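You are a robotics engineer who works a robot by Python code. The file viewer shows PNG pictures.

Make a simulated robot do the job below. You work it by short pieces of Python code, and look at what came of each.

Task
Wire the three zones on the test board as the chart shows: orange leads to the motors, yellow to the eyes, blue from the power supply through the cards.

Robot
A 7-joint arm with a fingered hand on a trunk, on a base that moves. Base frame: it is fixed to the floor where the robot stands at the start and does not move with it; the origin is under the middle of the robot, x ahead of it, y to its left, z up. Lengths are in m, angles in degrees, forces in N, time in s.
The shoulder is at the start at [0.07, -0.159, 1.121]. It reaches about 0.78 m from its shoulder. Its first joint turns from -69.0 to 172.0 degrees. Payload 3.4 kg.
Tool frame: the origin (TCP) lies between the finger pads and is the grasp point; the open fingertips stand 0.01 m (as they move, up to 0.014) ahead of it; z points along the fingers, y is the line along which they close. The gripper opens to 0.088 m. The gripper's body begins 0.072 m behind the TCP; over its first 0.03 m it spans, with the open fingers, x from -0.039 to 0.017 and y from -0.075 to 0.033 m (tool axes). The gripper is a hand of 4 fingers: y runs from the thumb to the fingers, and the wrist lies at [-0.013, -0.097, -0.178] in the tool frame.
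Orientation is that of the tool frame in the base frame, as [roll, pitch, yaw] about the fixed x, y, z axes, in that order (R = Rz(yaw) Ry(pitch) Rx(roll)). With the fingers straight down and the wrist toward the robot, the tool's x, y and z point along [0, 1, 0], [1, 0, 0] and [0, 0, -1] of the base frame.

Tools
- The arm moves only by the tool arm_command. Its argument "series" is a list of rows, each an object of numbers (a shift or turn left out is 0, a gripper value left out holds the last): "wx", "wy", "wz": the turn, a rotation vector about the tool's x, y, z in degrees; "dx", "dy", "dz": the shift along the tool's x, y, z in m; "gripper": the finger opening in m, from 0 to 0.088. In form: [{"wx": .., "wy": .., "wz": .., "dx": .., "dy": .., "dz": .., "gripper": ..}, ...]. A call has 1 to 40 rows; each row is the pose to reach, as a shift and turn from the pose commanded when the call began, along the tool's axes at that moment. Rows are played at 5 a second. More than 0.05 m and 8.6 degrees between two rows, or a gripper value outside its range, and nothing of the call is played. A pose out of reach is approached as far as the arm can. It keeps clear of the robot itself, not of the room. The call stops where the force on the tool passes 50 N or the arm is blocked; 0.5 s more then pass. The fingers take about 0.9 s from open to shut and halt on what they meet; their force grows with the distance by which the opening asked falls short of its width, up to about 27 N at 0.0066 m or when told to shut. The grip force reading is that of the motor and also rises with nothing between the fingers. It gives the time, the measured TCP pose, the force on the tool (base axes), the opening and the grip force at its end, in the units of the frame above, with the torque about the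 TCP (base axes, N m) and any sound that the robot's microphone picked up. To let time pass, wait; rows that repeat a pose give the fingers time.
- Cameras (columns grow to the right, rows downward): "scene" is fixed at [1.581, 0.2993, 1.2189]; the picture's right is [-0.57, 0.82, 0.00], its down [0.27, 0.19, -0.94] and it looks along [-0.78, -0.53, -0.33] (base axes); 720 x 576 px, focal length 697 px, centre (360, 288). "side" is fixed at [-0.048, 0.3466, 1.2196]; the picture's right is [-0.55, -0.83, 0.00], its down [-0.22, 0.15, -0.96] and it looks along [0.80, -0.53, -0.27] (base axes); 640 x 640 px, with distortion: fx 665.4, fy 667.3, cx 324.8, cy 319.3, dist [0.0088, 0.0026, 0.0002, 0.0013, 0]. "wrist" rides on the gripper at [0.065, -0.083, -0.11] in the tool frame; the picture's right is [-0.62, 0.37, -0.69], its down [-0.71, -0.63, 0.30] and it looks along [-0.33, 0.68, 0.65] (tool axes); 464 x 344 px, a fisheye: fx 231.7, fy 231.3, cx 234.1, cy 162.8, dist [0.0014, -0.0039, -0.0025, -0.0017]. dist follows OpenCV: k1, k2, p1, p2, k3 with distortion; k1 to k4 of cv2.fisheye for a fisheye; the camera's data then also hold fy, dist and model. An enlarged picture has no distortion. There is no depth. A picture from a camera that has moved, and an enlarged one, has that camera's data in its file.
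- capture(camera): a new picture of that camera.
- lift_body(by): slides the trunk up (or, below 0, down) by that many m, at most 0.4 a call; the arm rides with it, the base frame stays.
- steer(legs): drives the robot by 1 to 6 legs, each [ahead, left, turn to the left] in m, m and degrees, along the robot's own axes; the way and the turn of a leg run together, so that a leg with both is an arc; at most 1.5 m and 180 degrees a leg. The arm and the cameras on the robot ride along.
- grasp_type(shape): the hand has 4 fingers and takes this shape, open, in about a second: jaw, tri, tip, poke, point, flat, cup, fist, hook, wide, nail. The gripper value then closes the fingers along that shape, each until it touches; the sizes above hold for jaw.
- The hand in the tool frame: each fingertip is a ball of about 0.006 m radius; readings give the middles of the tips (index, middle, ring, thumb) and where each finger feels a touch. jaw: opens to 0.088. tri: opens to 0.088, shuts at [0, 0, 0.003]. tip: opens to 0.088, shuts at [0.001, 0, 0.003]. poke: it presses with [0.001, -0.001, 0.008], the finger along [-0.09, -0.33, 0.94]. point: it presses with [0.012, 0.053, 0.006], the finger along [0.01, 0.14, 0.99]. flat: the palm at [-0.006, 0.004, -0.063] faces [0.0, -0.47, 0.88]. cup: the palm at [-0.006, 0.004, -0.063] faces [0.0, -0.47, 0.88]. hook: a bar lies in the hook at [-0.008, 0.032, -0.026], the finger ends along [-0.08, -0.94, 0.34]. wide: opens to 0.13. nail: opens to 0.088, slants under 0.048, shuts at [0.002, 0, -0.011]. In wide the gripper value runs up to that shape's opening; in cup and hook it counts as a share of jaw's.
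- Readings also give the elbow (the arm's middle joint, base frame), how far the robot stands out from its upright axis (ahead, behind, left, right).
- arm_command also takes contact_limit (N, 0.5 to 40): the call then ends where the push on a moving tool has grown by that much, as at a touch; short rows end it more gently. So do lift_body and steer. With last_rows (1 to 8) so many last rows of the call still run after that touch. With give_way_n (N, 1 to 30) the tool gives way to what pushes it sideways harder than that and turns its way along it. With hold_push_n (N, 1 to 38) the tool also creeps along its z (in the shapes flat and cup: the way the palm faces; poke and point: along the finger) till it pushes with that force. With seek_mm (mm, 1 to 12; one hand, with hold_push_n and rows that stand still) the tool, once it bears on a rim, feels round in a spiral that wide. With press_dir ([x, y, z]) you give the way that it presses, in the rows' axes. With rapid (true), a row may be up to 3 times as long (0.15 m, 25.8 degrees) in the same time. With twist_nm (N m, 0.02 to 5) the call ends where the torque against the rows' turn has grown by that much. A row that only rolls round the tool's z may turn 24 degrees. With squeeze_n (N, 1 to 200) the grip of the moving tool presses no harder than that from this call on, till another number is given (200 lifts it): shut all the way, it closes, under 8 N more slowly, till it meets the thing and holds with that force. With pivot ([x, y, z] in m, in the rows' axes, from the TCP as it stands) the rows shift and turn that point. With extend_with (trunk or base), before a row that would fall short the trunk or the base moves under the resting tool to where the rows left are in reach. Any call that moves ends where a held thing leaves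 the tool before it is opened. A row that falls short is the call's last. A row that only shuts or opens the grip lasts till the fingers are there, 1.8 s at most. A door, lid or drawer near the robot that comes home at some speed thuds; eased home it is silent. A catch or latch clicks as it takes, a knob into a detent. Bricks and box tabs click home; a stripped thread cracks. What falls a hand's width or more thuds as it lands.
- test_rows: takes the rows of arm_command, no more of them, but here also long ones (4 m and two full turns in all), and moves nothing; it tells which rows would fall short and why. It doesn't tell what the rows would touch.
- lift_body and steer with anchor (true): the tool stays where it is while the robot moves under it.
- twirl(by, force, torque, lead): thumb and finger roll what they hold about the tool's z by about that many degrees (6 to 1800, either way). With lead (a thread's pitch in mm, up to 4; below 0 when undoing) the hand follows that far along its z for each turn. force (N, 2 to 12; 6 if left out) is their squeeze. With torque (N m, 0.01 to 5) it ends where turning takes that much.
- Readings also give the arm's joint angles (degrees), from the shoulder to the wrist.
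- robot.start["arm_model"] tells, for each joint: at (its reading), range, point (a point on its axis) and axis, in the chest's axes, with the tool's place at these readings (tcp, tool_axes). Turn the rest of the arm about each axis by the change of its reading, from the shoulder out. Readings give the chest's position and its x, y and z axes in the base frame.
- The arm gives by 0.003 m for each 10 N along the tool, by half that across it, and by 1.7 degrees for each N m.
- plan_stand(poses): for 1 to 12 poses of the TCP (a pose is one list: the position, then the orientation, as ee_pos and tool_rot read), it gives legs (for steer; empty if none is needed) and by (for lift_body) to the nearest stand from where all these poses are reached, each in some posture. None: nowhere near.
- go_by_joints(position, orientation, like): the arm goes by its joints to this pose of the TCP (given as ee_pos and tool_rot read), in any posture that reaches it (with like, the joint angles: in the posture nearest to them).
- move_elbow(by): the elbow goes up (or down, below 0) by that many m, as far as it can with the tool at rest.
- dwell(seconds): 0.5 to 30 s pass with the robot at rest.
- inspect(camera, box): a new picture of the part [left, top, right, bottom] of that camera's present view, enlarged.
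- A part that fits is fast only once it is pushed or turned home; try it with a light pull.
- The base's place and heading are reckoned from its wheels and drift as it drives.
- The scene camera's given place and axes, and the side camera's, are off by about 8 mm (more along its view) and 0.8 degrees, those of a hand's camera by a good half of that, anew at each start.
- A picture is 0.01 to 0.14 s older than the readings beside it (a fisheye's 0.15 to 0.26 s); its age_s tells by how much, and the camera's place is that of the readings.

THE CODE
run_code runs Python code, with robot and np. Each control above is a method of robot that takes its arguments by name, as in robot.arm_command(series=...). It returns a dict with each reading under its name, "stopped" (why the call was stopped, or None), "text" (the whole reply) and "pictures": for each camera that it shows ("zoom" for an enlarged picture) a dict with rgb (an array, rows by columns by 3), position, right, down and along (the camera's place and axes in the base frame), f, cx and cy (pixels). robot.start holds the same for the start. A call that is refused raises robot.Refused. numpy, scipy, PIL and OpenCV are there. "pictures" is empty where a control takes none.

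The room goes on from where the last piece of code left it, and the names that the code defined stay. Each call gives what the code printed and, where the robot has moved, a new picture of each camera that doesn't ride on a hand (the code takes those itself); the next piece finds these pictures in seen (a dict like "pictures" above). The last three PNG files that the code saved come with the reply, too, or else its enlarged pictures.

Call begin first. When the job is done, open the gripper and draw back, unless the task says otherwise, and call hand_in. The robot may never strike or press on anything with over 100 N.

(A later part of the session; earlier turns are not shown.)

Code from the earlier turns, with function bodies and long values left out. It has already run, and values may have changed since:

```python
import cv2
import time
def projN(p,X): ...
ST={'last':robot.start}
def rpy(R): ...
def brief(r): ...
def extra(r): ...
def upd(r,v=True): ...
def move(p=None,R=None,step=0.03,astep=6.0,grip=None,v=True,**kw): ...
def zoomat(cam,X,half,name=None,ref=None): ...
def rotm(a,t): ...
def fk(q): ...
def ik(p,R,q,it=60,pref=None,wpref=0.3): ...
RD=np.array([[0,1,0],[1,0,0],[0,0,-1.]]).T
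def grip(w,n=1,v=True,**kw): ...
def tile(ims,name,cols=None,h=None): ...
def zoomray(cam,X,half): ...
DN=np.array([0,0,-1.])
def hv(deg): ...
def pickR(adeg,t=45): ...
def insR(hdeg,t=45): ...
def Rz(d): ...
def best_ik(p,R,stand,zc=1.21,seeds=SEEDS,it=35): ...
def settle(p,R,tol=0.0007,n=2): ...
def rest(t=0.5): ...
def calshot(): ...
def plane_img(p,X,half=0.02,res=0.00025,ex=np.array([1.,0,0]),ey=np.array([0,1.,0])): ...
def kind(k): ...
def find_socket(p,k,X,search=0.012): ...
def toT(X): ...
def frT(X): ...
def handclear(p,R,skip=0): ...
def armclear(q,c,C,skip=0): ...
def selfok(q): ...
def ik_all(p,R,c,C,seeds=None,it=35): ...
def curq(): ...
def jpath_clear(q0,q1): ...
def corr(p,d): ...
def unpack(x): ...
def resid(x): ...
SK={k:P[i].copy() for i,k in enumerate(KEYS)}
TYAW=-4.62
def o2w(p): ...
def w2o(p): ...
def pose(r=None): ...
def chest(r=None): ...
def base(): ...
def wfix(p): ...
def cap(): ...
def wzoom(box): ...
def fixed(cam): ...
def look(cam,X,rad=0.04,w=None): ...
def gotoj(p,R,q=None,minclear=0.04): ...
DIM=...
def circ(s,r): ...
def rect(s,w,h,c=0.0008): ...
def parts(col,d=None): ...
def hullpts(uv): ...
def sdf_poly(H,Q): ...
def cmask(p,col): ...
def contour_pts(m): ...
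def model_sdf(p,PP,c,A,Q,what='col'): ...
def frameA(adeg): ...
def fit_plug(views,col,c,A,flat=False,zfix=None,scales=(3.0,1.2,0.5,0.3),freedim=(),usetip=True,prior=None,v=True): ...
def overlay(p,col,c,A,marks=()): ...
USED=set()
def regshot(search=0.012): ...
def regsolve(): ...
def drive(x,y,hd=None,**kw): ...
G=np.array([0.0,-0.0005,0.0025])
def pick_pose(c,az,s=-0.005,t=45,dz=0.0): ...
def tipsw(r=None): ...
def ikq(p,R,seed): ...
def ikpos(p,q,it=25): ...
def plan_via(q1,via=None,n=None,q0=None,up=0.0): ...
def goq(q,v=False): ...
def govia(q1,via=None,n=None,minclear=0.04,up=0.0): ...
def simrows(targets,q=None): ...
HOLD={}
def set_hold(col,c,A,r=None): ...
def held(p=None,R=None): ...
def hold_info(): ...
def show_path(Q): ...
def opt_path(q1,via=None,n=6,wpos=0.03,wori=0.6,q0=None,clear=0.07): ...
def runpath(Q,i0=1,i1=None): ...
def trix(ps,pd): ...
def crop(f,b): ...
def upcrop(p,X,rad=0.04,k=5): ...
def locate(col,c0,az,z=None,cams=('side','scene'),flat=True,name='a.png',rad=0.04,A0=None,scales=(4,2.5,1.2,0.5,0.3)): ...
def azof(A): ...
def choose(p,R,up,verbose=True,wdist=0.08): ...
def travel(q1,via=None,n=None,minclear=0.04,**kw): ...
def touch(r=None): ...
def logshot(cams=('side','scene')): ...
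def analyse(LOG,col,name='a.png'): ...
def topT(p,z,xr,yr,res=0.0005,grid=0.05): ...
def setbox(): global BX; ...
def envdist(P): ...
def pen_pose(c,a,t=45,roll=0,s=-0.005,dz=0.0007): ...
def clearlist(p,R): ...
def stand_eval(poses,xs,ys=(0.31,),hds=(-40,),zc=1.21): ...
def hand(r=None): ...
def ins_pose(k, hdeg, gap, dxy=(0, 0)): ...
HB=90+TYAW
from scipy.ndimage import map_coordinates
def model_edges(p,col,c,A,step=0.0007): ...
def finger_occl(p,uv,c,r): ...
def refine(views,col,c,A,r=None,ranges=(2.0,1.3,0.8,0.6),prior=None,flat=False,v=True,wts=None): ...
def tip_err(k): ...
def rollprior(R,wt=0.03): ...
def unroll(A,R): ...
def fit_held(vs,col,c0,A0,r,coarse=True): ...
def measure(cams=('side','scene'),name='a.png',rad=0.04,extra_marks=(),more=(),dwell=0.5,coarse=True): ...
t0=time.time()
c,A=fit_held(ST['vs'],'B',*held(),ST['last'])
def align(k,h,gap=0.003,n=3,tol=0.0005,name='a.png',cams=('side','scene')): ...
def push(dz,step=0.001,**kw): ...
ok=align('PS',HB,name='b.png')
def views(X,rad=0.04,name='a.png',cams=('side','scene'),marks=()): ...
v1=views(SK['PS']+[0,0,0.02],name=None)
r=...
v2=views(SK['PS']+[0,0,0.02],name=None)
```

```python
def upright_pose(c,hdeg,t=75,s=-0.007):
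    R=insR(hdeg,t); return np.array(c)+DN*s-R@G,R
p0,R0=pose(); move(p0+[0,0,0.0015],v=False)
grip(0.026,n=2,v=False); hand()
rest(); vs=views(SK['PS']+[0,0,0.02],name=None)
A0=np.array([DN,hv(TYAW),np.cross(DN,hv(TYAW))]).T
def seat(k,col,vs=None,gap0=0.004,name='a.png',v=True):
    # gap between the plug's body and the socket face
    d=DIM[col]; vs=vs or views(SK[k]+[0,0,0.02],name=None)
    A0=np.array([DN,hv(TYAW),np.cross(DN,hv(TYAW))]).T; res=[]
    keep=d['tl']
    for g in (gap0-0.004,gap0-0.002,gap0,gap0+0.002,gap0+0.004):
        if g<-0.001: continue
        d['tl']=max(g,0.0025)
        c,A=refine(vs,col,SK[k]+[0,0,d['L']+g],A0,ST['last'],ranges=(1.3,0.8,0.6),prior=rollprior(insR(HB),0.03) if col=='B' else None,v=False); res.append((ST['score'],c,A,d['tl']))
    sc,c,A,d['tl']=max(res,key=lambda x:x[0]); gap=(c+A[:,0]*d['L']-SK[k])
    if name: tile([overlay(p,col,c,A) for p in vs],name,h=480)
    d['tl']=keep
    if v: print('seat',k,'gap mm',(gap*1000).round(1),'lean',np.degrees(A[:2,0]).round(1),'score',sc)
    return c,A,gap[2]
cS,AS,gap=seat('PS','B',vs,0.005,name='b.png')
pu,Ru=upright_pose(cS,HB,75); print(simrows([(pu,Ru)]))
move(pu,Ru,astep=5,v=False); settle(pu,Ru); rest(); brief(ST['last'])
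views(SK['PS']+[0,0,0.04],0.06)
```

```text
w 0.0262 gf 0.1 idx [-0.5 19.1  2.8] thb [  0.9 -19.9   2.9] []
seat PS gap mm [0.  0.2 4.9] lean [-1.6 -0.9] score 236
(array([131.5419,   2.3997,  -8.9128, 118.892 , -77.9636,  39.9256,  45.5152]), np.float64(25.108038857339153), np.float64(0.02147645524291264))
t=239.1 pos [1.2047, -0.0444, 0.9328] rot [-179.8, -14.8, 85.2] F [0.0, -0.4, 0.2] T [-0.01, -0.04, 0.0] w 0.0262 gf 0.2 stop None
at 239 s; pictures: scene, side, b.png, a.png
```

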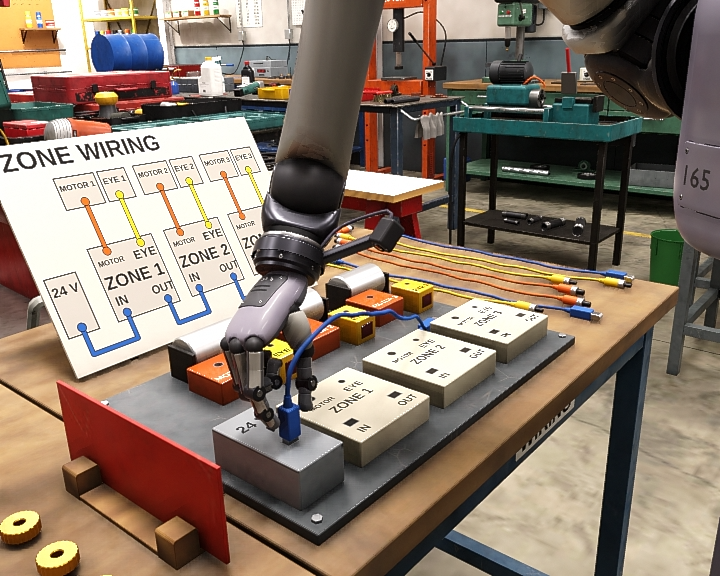

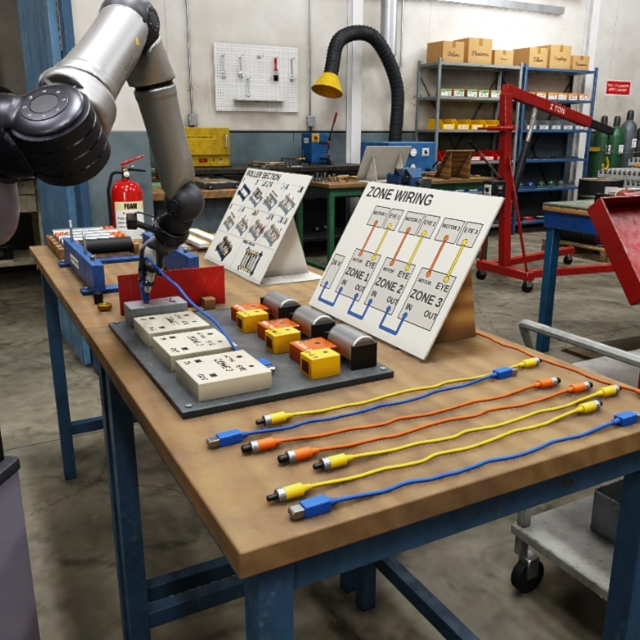

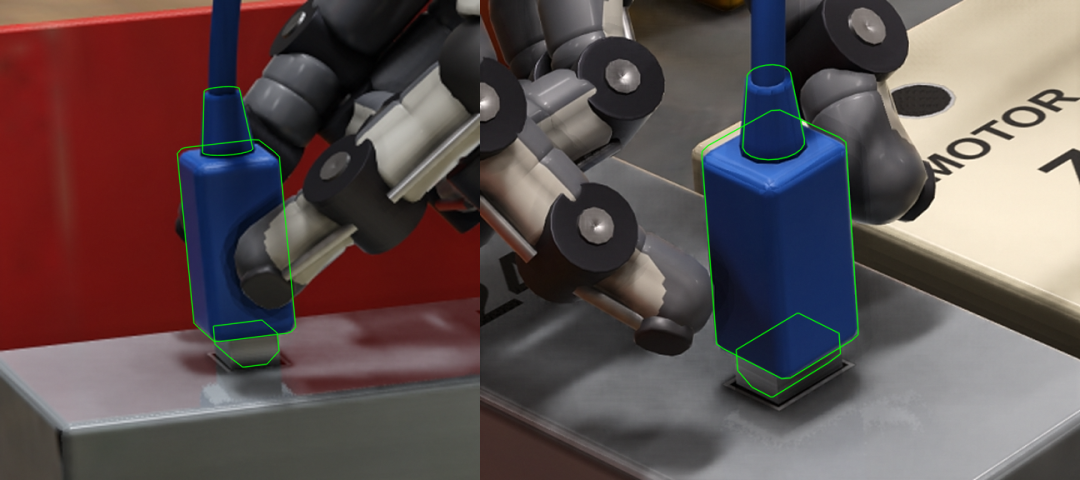

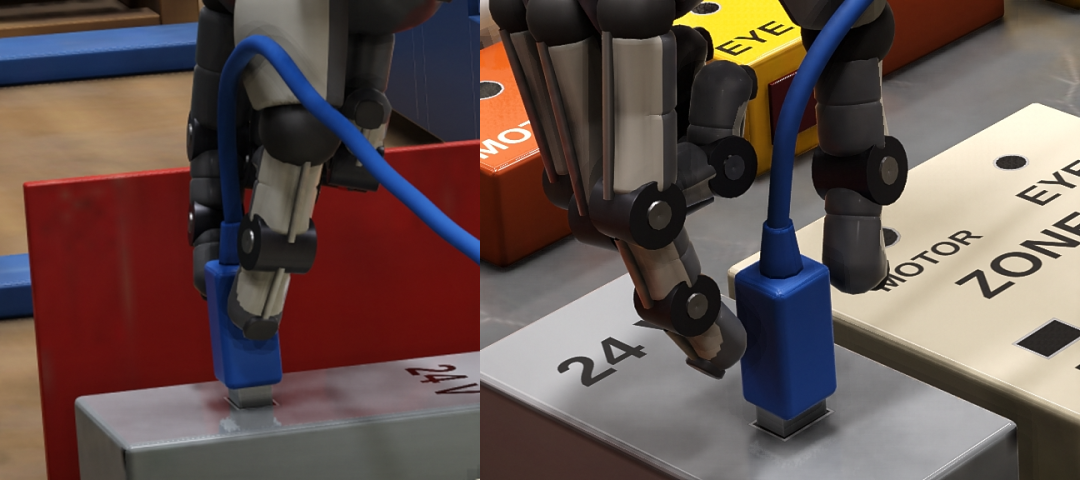

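```python
r=grip(0.0,n=3,squeeze_n=20); hand()
for i in range(4):
    r=push(0.0025,contact_limit=8); extra(r)
    if r['contact_force'][2]>14 or 'click' in r['text']: break
seat('PS','B',gap0=0.002)
```

```text
t=240.9 pos [1.2045, -0.0445, 0.9326] rot [-179.8, -14.8, 85.1] F [-0.2, -0.4, 0.0] T [0.0, 0.02, -0.04] w 0.0102 gf 19.7 stop None
   > mean force: [-0.19, 0.1, 0.04]
   > touch: [[0.0011, 0.0089, 0.0025], -, -, [0.0007, -0.0055, 0.002]]
   > joints allow a turn about the tool's z of: [50.0, -170.0]
   w 0.0102 gf 19.7 idx [ 1.1 11.   3.4] thb [  0.2 -10.3   1.9] ['touch: [[0.0011, 0.0089, 0.0025], -, -, [0.0007, -0.0055, 0.002]]']
dz -1.4 F [-0.4, 0.0, 6.6] stop None
   w 0.0105 gf 19.6 idx [ 1.1 11.   3.4] thb [  0.2 -10.3   1.9] ['touch: [[0.001, 0.0082, 0.0034], -, -, [0.0002, -0.0058, 0.0017]]']
   > touch: [[0.001, 0.0082, 0.0034], -, -, [0.0002, -0.0058, 0.0017]]
   > joints allow a turn about the tool's z of: [50.0, -170.0]
dz -0.4 F [0.3, 0.5, 8.7] stop None
   w 0.0105 gf 19.7 idx [ 1.1 11.   3.4] thb [ 0.9 -9.5  2.7] ['touch: [[0.0007, 0.0085, 0.0026], -, -, [0.0011, -0.0064, 0.0025]]']
   > touch: [[0.0007, 0.0085, 0.0026], -, -, [0.0011, -0.0064, 0.0025]]
   > joints allow a turn about the tool's z of: [50.0, -170.0]
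dz -1.3 F [-0.9, 0.0, 12.5] stop None
   w 0.0106 gf 19.7 idx [ 1.1 11.   3.4] thb [ 0.9 -9.5  2.7] ['touch: [[0.0011, 0.0096, 0.0031], -, -, [0.0004, -0.0061, 0.0021]]']
   > touch: [[0.0011, 0.0096, 0.0031], -, -, [0.0004, -0.0061, 0.0021]]
   > joints allow a turn about the tool's z of: [50.0, -170.0]
dz -1.6 F [-2.8, -1.4, 14.1] stop None
   w 0.0106 gf 20.0 idx [ 1.1 11.   3.4] thb [ 0.9 -9.5  2.7] ['touch: [[0.001, 0.0089, 0.0024], -, -, [0.0008, -0.0058, 0.002]]']
   > touch: [[0.001, 0.0089, 0.0024], -, -, [0.0008, -0.0058, 0.002]]
   > joints allow a turn about the tool's z of: [50.0, -170.0]
seat PS gap mm [1.  0.8 2.2] lean [0.1 2.3] score 150
at 245 s; pictures: scene, side, a.png
```

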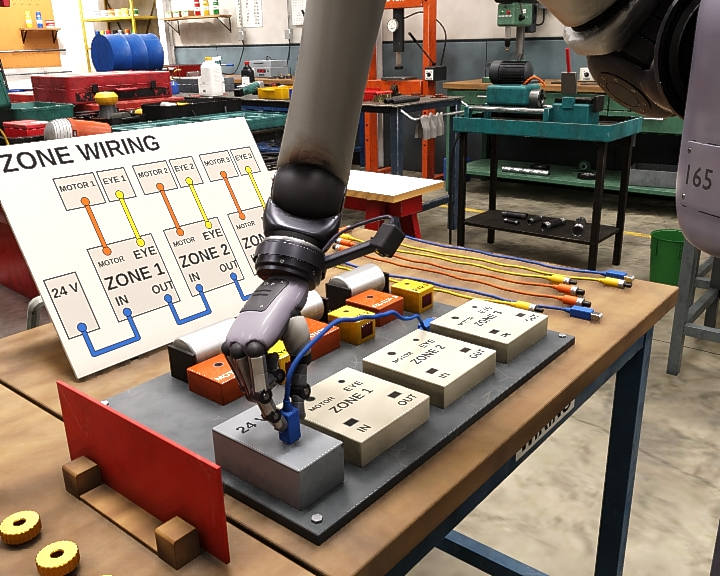

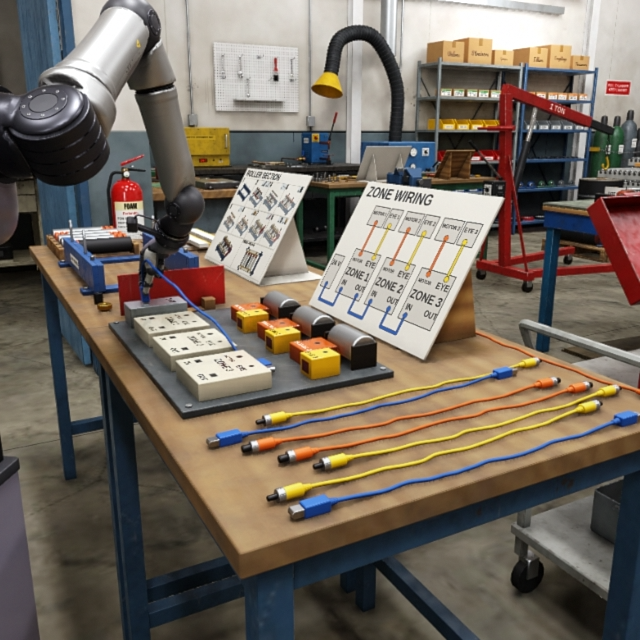

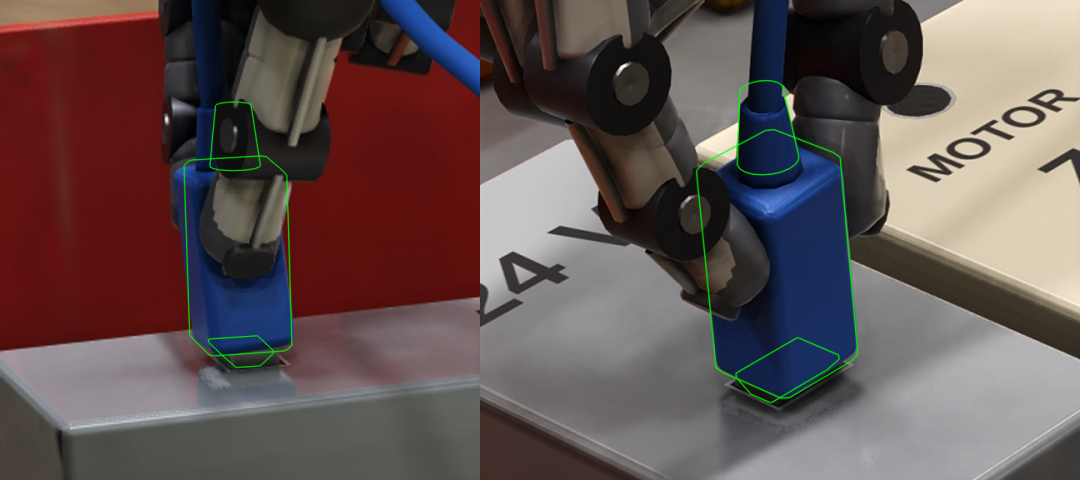

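```python
def rel(d,n=3,**kw):
    p0,R0=pose(); dd=R0.T@np.array(d,float)
    rows=[dict(dx=float(dd[0]*i/n),dy=float(dd[1]*i/n),dz=float(dd[2]*i/n)) for i in range(1,n+1)]+[dict(dx=float(dd[0]),dy=float(dd[1]),dz=float(dd[2]))]*2
    r=upd(robot.arm_command(series=rows,**kw),False)
    msgs=[l for l in r['text'].split('\n') if not l.startswith(('time_s','ee_pos','tool_rot','contact_force','torque','gripper_','shape','fingertips','joint','elbow','trunk','robot x','stands','chest','touch','mean force'))]
    print('z %.4f F'%pose()[0][2],r.get('mean force',r['contact_force']),'gf',r['gripper_force'],'tips',(np.array(r['fingertips'])[[0,3]]*1000).round(1).tolist(),msgs or '')
    return r
for i in range(3):
    F=np.array(ST['last'].get('mean force',ST['last']['contact_force']))
    r=rel([F[0]*0.0002,F[1]*0.0003,-0.002])
    if r['contact_force'][2]>22 or 'click' in r['text']: break
views(SK['PS']+[0,0,0.012],0.03)
```

```text
z 0.9261 F [-1.43, -0.38, 12.69] gf 19.7 tips [[1.1, 11.0, 3.4], [0.9, -9.5, 2.7]] ['heard: snap']
z 0.9252 F [-2.09, -0.25, 17.19] gf 19.8 tips [[1.1, 11.0, 3.4], [0.9, -9.5, 2.7]] 
z 0.9241 F [-2.35, -0.08, 19.13] gf 20.2 tips [[1.1, 11.0, 3.4], [0.9, -9.5, 2.7]]
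at 248 s; pictures: scene, side, a.png
```

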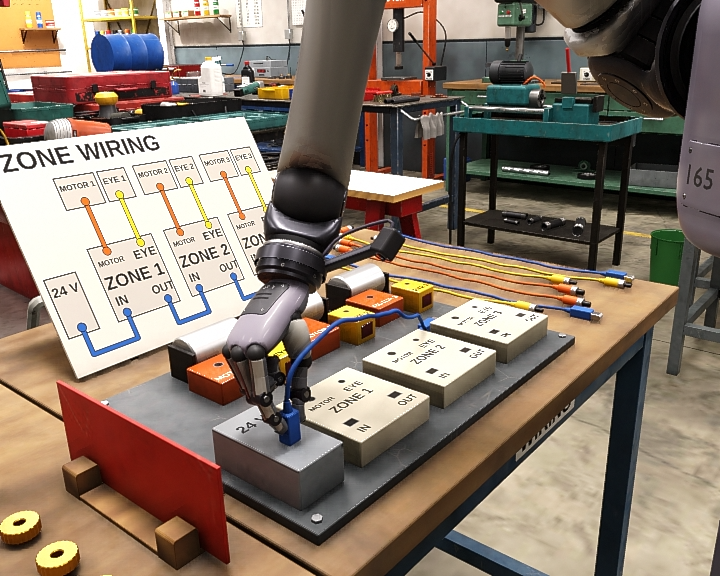

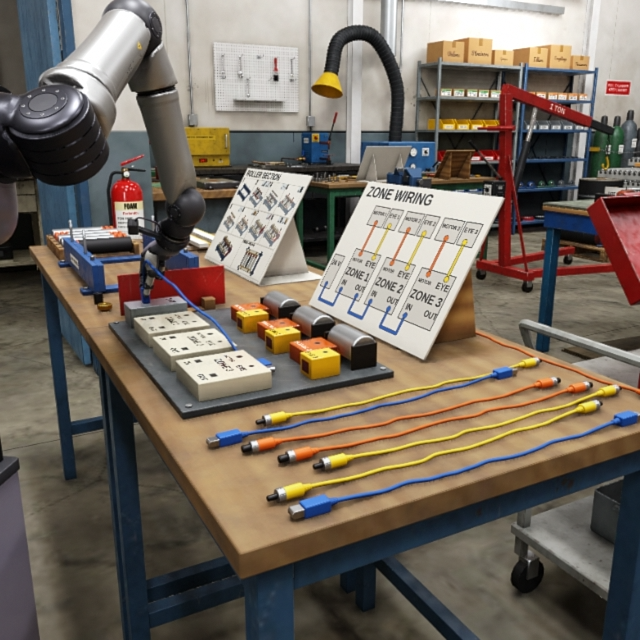

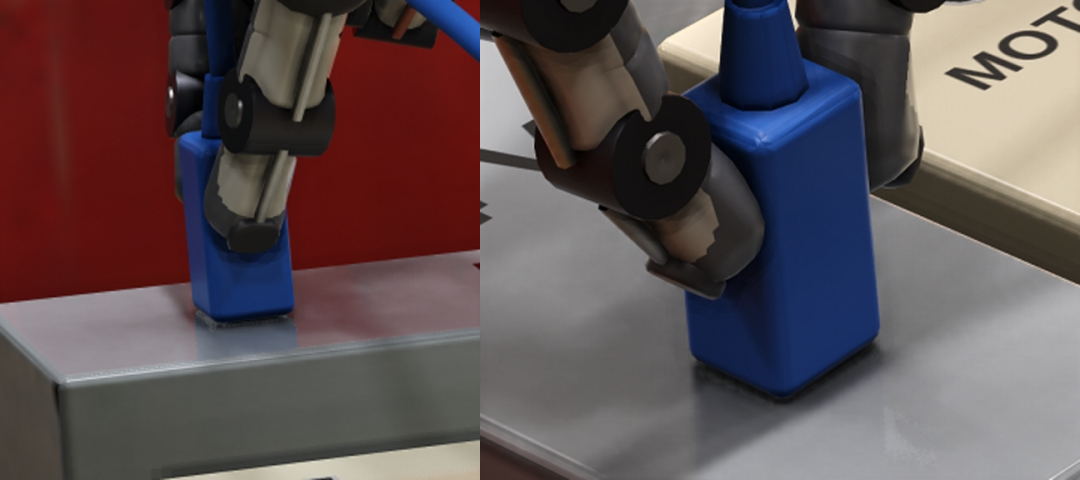

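```python
def pulltest(target=3.0):
    for i in range(8):
        F=np.array(ST['last'].get('mean force',ST['last']['contact_force']))
        if F[2]<-target: break
        dz=float(np.clip((F[2]+target+0.7)*0.00035,0.0006,0.005))
        r=rel([F[0]*0.0002,F[1]*0.0002,dz],n=2)
    F=np.array(ST['last'].get('mean force',ST['last']['contact_force']))
    rel([0,0,F[2]*0.0003],n=1)
pulltest()
grip(0.028,n=2,v=False)
p0,R0=pose(); move(p0+[0,-0.008,0.03],step=0.01,v=False); move(p0+[-0.01,-0.03,0.13],step=0.02,v=False)
USED.add('PS'); setbox(); HOLD.clear(); rest()
seat('PS','B',gap0=0.001)
```

```text
z 0.9246 F [-0.78, 0.05, 11.85] gf 20.3 tips [[1.1, 11.0, 3.4], [0.9, -9.5, 2.7]] 
z 0.9260 F [0.11, -0.24, 0.49] gf 19.7 tips [[1.1, 11.0, 3.4], [0.1, -9.9, 2.0]] 
z 0.9261 F [0.89, 0.04, -0.3] gf 20.5 tips [[1.0, 12.0, 3.6], [0.1, -9.9, 2.0]] 
z 0.9282 F [1.02, 0.93, 0.13] gf 19.8 tips [[1.0, 12.0, 3.6], [0.1, -9.9, 2.0]] 
z 0.9287 F [0.14, 1.55, -1.57] gf 20.1 tips [[1.0, 12.0, 3.6], [0.1, -9.9, 2.0]] 
z 0.9276 F [-0.01, 0.98, -3.44] gf 19.7 tips [[1.0, 12.0, 3.6], [0.1, -9.9, 2.0]] 
z 0.9274 F [-0.03, 1.94, -1.79] gf 20.1 tips [[1.0, 12.0, 3.6], [0.1, -9.9, 2.0]] 
seat PS gap mm [ 0.1 -0.1  0.4] lean [-0.9  1.8] score 288
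at 260 s; pictures: scene, side, a.png
```

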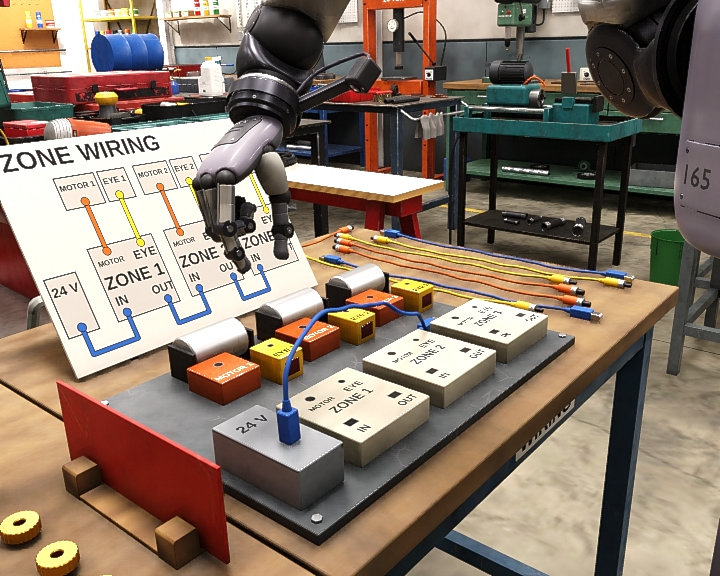

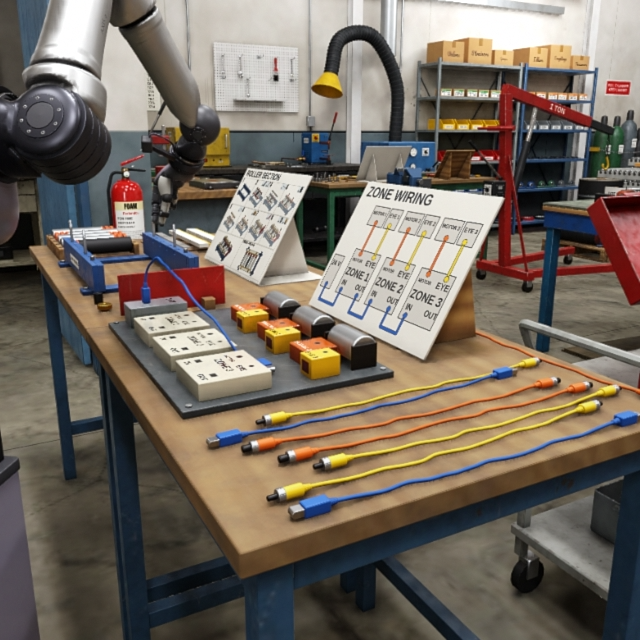

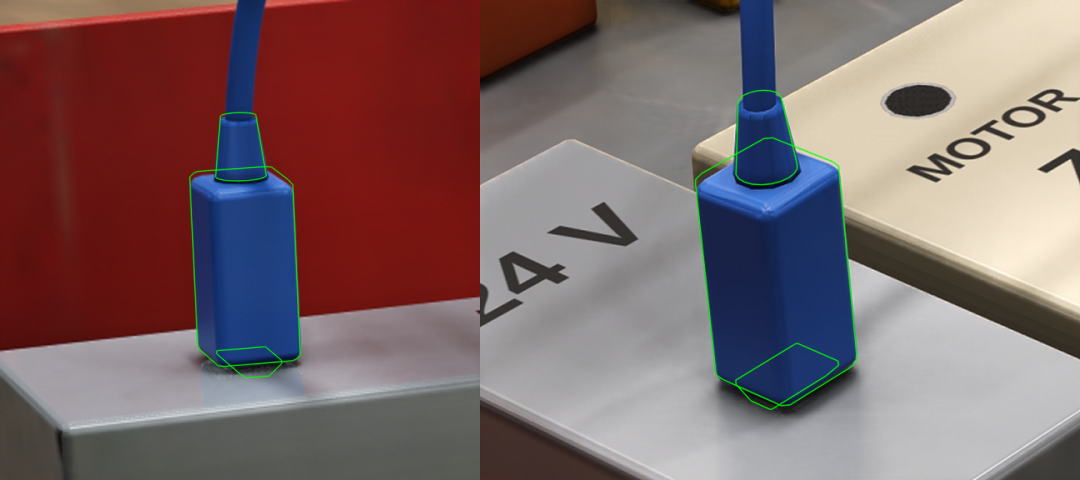

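```python
pv=np.array([0.84,-0.22,1.0]); Rv=Rz(-95)@RD
qu=choose(pv,Rv,np.array([0,0,0.02]))
travel(qu,via=[[1.05,-0.13,1.12]])
rest(); w=cap(); X=np.array([0.86,-0.12,0.87])
z=look('wrist',X,0.08,w)
tile([w,z,topT(z,0.87,(-0.2,-0.02),(-0.12,0.03),0.0003)],'a.png',h=500)
```

```text
cand 6 11 10 [131.   6. -64. 133. -51.  41.  70.]
  cand 5 11 10 [149.  16. -59. 133. -40.  27.  46.]
  cand 0 11 10 [  78.  130.   88.  133. -128.  -60.   73.]
path cost 4.2 clear 0.098 self 0.040
t=262.7 pos [0.8411, -0.2199, 1.0196] rot [-179.8, -0.1, -5.0] F [-0.6, -0.5, 0.6] T [-0.03, 0.0, 0.0] w 0.0309 gf 0.1 stop None
  q [137.0, 4.8, -65.6, 133.7, -57.2, 37.6, 72.0]
at 263 s; pictures: scene, side, a.png
```

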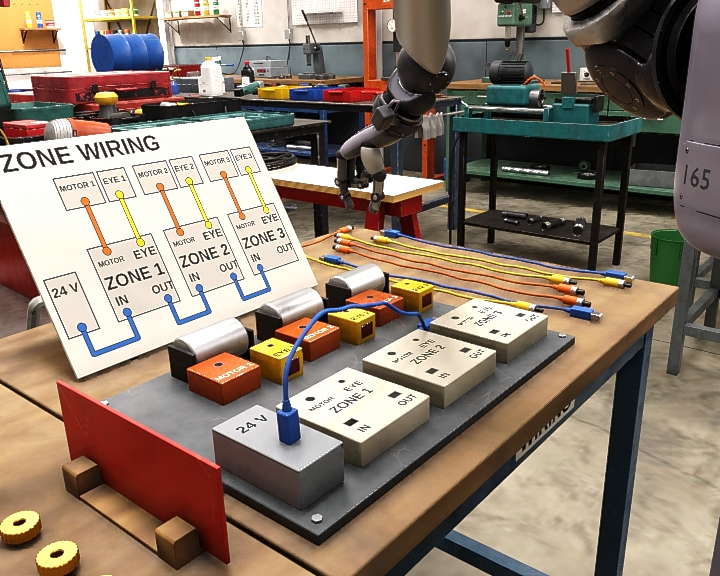

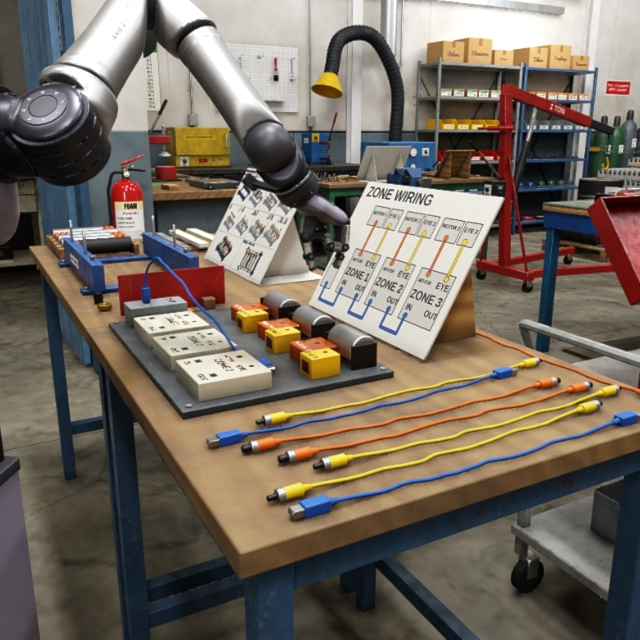

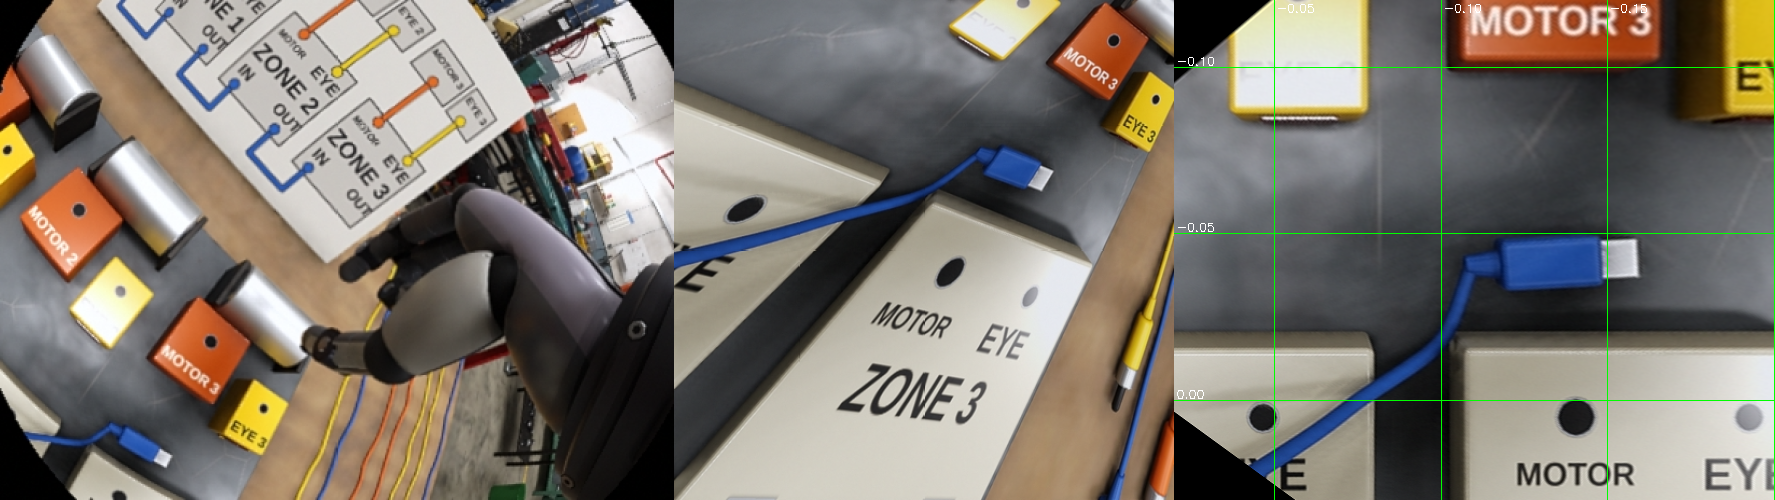

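```python
def signed_dt(p,col):
    m=cmask(p,col); return cv2.distanceTransform(m,cv2.DIST_L2,5)-cv2.distanceTransform(1-m,cv2.DIST_L2,5)
def carve(vs,col,lo,hi,res=0.001,thr=0.0012):
    g=[np.arange(l,h,res) for l,h in zip(lo,hi)]; P=np.stack(np.meshgrid(*g,indexing='ij'),-1).reshape(-1,3); sc=np.full(len(P),9.)
    for p in vs:
        dt=signed_dt(p,col); uv=projN(p,P); mm=np.linalg.norm(P-p['position'],axis=1)/p['f']
        s=map_coordinates(dt,[uv[:,1],uv[:,0]],order=1,cval=-1e3)*mm; k=s>thr*0.3; P=P[k]; sc=np.minimum(sc[k],s[k])
    return P[sc>thr*0.5],sc[sc>thr*0.5]
def trace(P,start,dirn,n=30,step=0.006):
    pts=[]; c=np.array(start,float); d=np.array(dirn,float); d/=np.linalg.norm(d)
    for i in range(n):
        al=(P-c)@d; k=(np.abs(al)<0.003)&(np.linalg.norm(P-c-al[:,None]*d,axis=1)<0.007)
        if k.sum()<2: break
        m=P[k].mean(0); pts.append(m)
        if len(pts)>1: dn=pts[-1]-pts[max(-3,-len(pts))]; d=dn/np.linalg.norm(dn)
        c=m+d*step
    return np.array(pts)
X=np.array([0.92,-0.09,0.91])
vs=[look('wrist',X,0.07,w),look('scene',X,0.07),look('side',X,0.07)]
P,sc=carve(vs,'B',X-0.06,X+0.07)
for x in np.arange(0.87,0.99,0.01):
    k=np.abs(P[:,0]-x)<0.002
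    if k.any(): print(round(x,2),k.sum(),P[k].mean(0),P[k].std(0))
tile([overlay(p,None,None,None,P[::60]) for p in vs],'a.png',h=450)
```

```text
0.87 4 [ 0.868 -0.112  0.873] [0.     0.0016 0.    ]
0.9 21 [ 0.8996 -0.0832  0.8917] [0.0011 0.0006 0.0013]
0.91 65 [ 0.9096 -0.0818  0.8979] [0.0011 0.001  0.002 ]
0.92 66 [ 0.9194 -0.0784  0.9077] [0.0011 0.001  0.0022]
0.93 48 [ 0.9295 -0.0749  0.9173] [0.0011 0.0009 0.0016]
at 263 s; pictures: a.png
```

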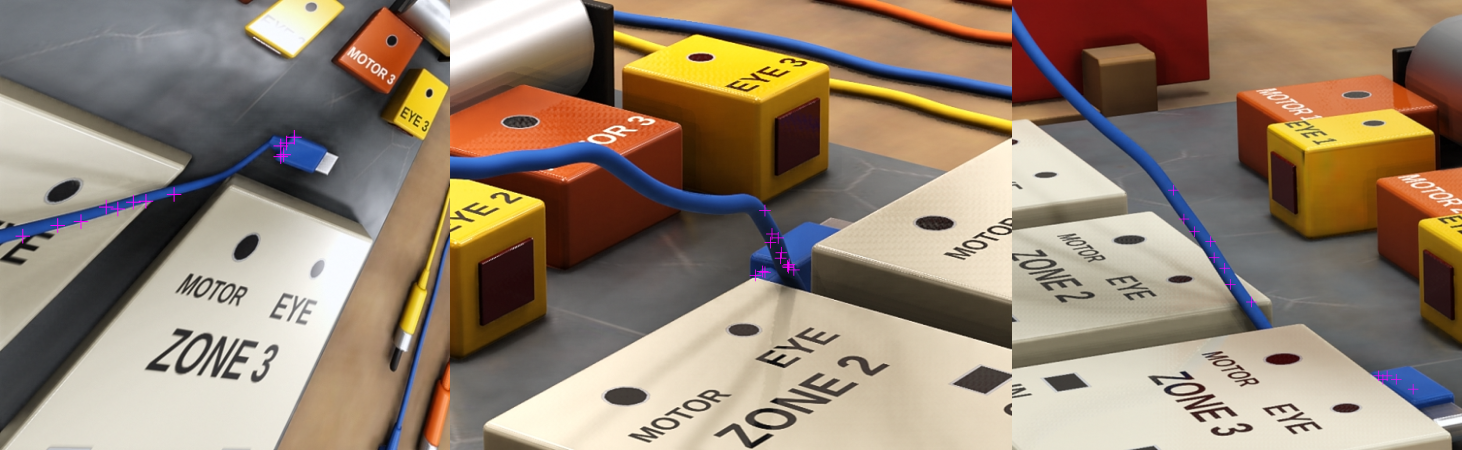

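```python
cc=np.array([0.9245,-0.0767,0.9125]); ac=-np.array([0.67,0.22,0.70])
pc,Rc=pen_pose(cc,ac,t=35,s=0,dz=0); print(Rc,clearlist(pc,Rc))
stand_eval([(pc,Rc),pick_pose([0.86,-0.03,0.898],180),pick_pose([0.86,-0.03,0.898],210),(SK['1IN']+[0,0,0.02],insR(HB)),(SK['1IN']+[0,0,0.02],insR(HB,75))],[0.62,0.70,0.78,1.1],ys=(0.33,0.45))
```

```text
[[ 0.9363  0.312   0.1615]
 [ 0.3074 -0.9501  0.053 ]
 [ 0.17    0.     -0.9854]] [ 15.  15.  34.  56.  87.  30.  47.  66.  48.  51.  46.  49.  79.  81.  99. 147. 133. 137.]
(0.62, 0.33, -40) [26, 22, 24, '--', 36]
(0.7, 0.33, -40) [12, 28, 20, 53, 52]
(0.78, 0.33, -40) [1, 20, 6, 62, 43]
(1.1, 0.33, -40) [11, '--', '--', 32, 10]
(0.62, 0.45, -40) [45, 27, 35, '--', '--']
(0.7, 0.45, -40) [32, 34, 30, '--', 48]
(0.78, 0.45, -40) [22, 34, 17, 35, 68]
(1.1, 0.45, -40) [31, 12, 10, 44, 37]
at 263 s; pictures: none, as the robot has not moved
```

```python
move(pose()[0]+[0.02,0,0.04],v=False)
drive(0.725,0.375)
qv=choose([0.9,-0.2,1.03],Rz(-75)@RD,np.array([0,0,0.01])); travel(qv)
print(regshot()); move(pose()[0]+[0.03,0.02,0],Rz(-60)@RD,v=False); print(regshot()); regsolve()
qu=choose(pc,Rc,np.array([0,0,0.07])); travel(qu)
grip(0.02,v=False)
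move(pc+[0,0,0.02],Rc,v=False); settle(pc+[0,0,0.02],Rc); rest()
vs=views(cc+[0,0,0.008],0.04,cams=('wrist','side','scene'),marks=[cc]+list(tipsw()[[0,3]]))
```

```text
t=266.2 pos [0.6339, -0.1551, 1.0583] rot [-179.8, 0.0, -5.3] F [-0.4, 0.5, -0.7] T [-0.03, 0.0, 0.01] w 0.0309 gf 0.0 stop None
base [  0.7162   0.3783 -40.2164]
  cand 21 34 34 [ 127.   70.   46.  110. -119.  -67.   81.]
  cand 19 24 23 [144.   2. -21. 110. -70.  -1.  90.]
  cand 19 34 34 [ 108.   74.   67.  110. -123.  -73.   77.]
path cost 10.2 clear 0.104 self 0.052
t=271.8 pos [0.9021, -0.1989, 1.0389] rot [-179.8, 0.0, 14.9] F [-0.3, -0.1, -0.4] T [0.0, -0.02, -0.01] w 0.0309 gf 0.1 stop None
  q [130.3, 68.8, 42.9, 109.6, -117.3, -67.4, 80.5]
9
7
reg n=16 yaw 0.09 shift [ 4.2427 -0.6244] med res 0.26
  cand 8 15 11 [ 104.   69.   47.  128. -148.  -63.  115.]
  cand 8 16 11 [ 112.   66.   38.  128. -148.  -61.  119.]
  cand 0 16 11 [132.  13.  -3. 127.  16.  36.   5.]
path cost 1.4 clear 0.085 self 0.165
t=276.1 pos [0.9204, -0.0771, 0.9847] rot [-179.9, -10.0, 18.2] F [0.1, 0.9, -0.2] T [-0.01, 0.02, 0.01] w 0.0309 gf 0.1 stop None
  q [118.1, 73.2, 47.4, 132.5, -134.8, -68.2, 105.6]
at 280 s; pictures: scene, side, a.png
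```

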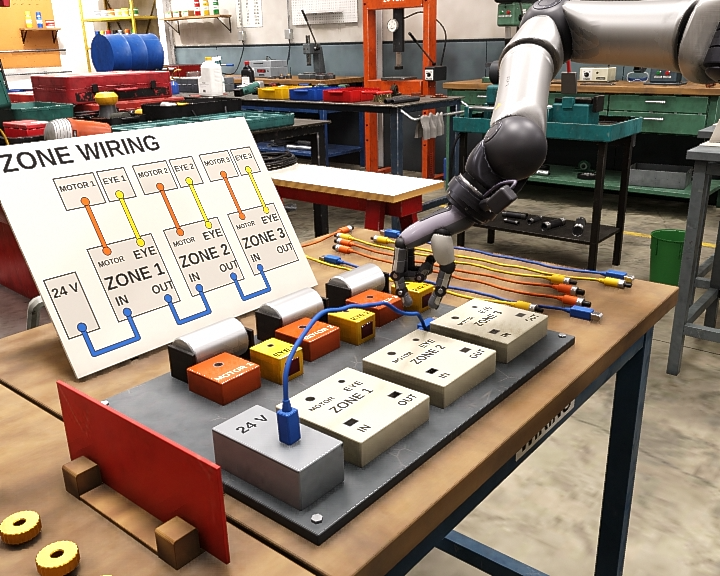

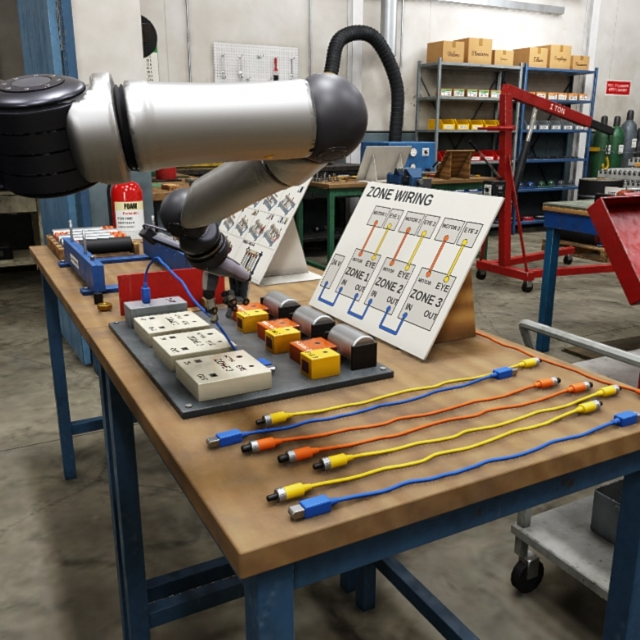

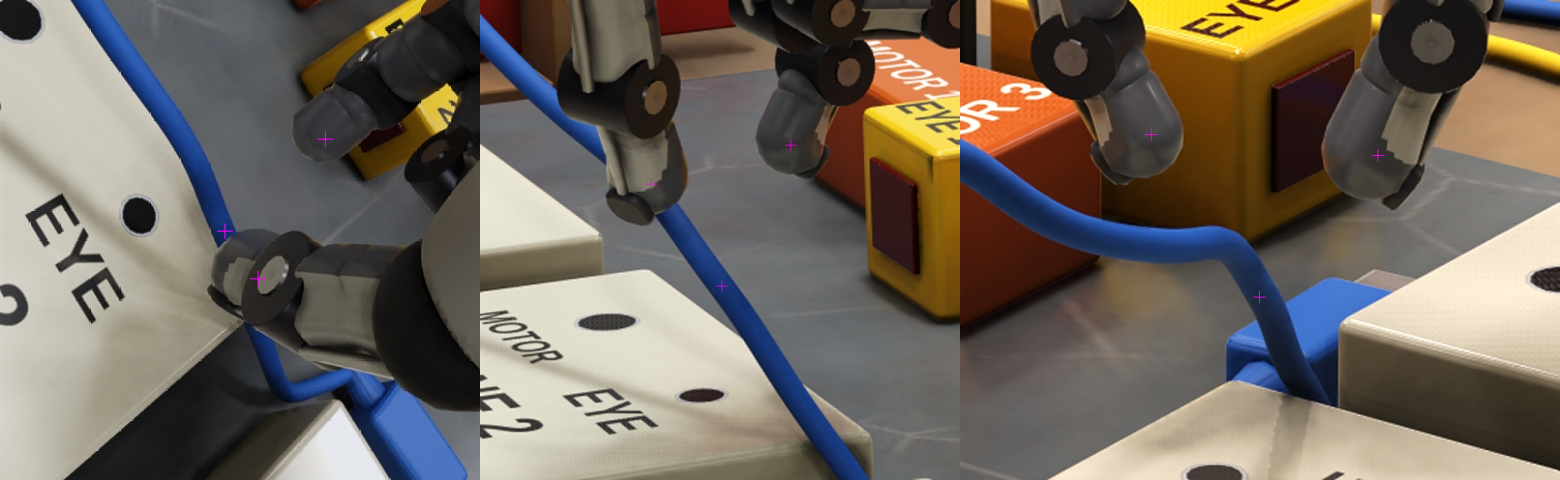

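```python
r=move(pc,Rc,step=0.004,contact_limit=3,v=False); settle(pc,Rc,n=1)
r=grip(0.0,n=4,squeeze_n=8,v=False); hand()
move(pc+[0.01,0,0.035],step=0.008,v=False); hand(); move(pc+[0.02,0,0.07],step=0.008,v=False); hand(); rest(1.0)
vs=views(pc+[-0.01,-0.01,0.03],0.08,cams=('wrist','side','scene'))
```

```text
w 0.0001 gf 7.8 idx [1.7 7.4 5.1] thb [ 1.3 -5.2  3.5] []
   w 0.0001 gf 8.5 idx [1.7 7.4 5.1] thb [ 1.3 -5.2  3.5] []
   w 0.0001 gf 7.5 idx [1.7 7.4 5.1] thb [ 1.3 -5.2  3.5] []
at 288 s; pictures: scene, side, a.png
```

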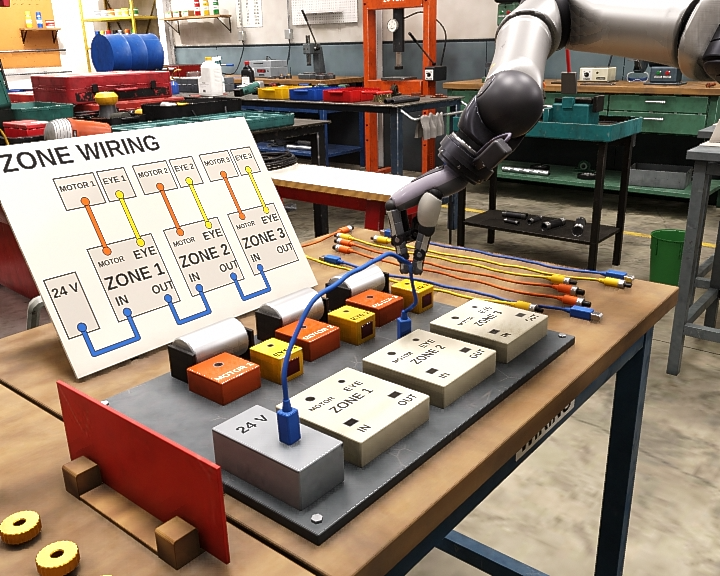

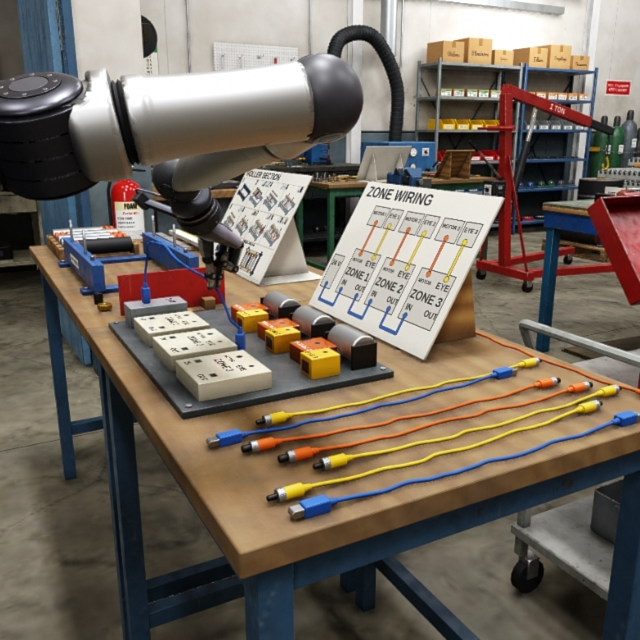

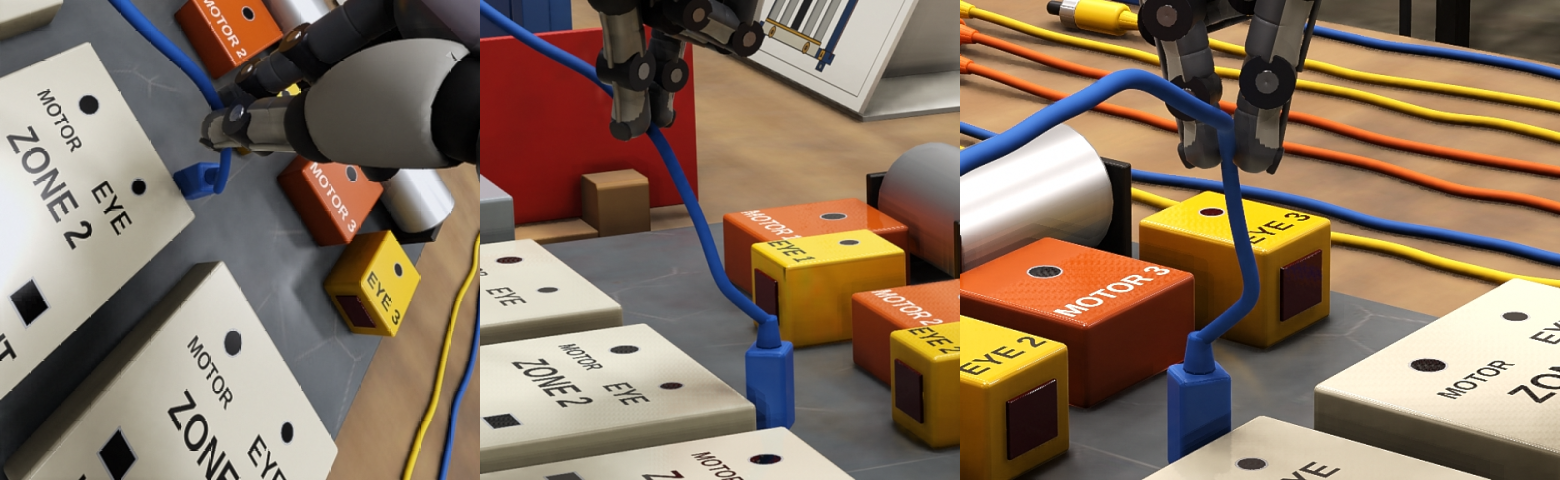

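```python
p0,R0=pose(); print(simrows([(p0+[0,0,0.04],R0),(p0+[-0.065,0.07,0.04],R0)]))
move(p0+[0,0,0.04],step=0.008,v=False); move(p0+[-0.06,0.06,0.04],step=0.008); rest(1.5)
vs=views(pose()[0]+[-0.02,-0.02,-0.08],0.08,cams=('side','scene'))
```

```text
(array([ 124.4761,   83.8531,   50.3146,  144.    , -131.1982,  -83.4534,  106.472 ]), -1, np.float64(0.12137312208051977))
t=292.4 pos [0.8988, -0.0326, 1.0269] rot [-179.9, -9.7, 17.7] F [0.2, -0.1, -0.4] T [-0.01, 0.02, 0.0] w 0.0001 gf 7.9 stop None
   > out of reach, approached as far as the arm can: row 9 (row 9: joint 4 at its end (1 is at the shoulder); short by 0.008 m and 0.0 degrees)
   > joints allow a turn about the tool's z of: [80.0, 0.0]
at 294 s; pictures: scene, side, a.png
```

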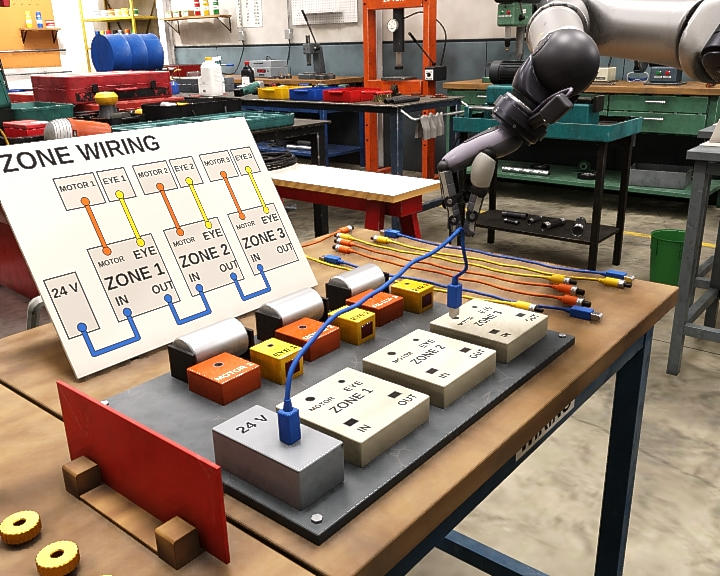

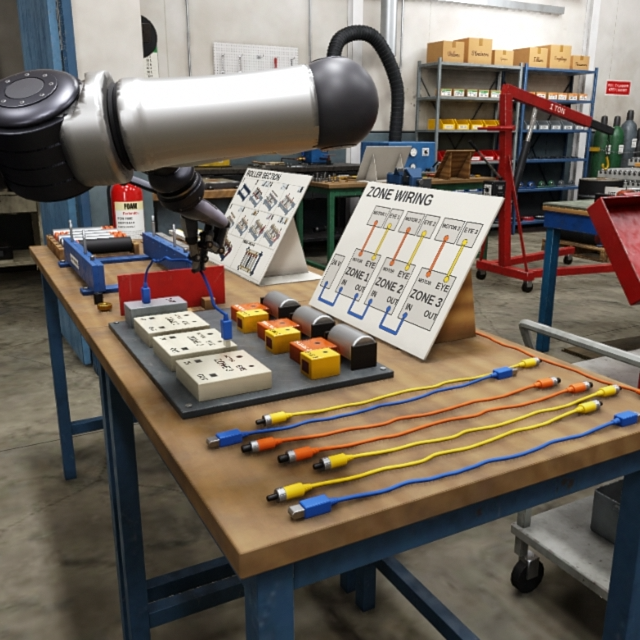

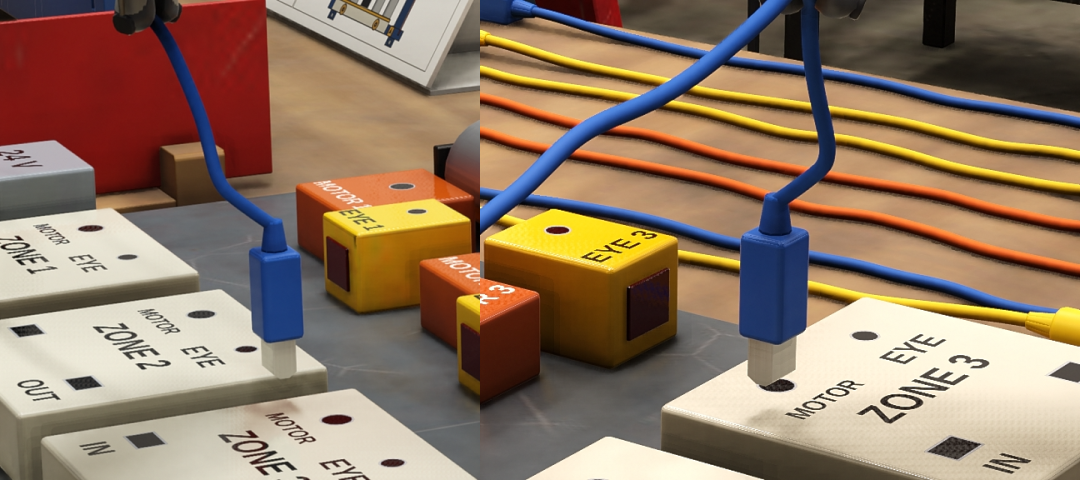

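```python
b=base(); drive(b[0]-0.0,b[1]+0.075,anchor=True)
p0,R0=pose(); print(p0,curq())
path=[p0+d for d in ([-0.025,0.005,-0.008],[-0.025,0.005,-0.02],[-0.01,0.015,-0.04],[0.01,0.022,-0.07],[0.025,0.025,-0.10])]
print(simrows([(p,R0) for p in path]))
ims=[]
for i,p in enumerate(path):
    move(p,R0,step=0.005,v=False)
    if i>=1: ims.append(look('side',[0.87,-0.03,0.92],0.08))
rest(); brief(ST['last']); ims.append(look('scene',[0.87,-0.03,0.92],0.08))
tile(ims,'a.png',h=360)
```

```text
t=296.2 pos [0.899, -0.0323, 1.0266] rot [-180.0, -9.6, 17.9] F [0.1, 0.8, 0.3] T [-0.01, 0.03, 0.0] w 0.0001 gf 8.0 stop None
base [  0.7209   0.454  -40.0063]
[ 0.9022 -0.0329  1.0266] [ 125.7   81.5   49.4  130.7 -126.5  -70.2   91.5]
(array([ 110.5503,   67.3036,   42.3065,  126.8661, -144.7629,  -61.8675,  115.1697]), np.float64(9.191010384555398), np.float64(0.04164683989600871))
t=305.1 pos [0.9248, -0.0078, 0.9267] rot [-180.0, -9.6, 17.9] F [0.3, -0.3, -0.1] T [0.02, -0.03, -0.01] w 0.0001 gf 8.1 stop None
at 305 s; pictures: scene, side, a.png
```

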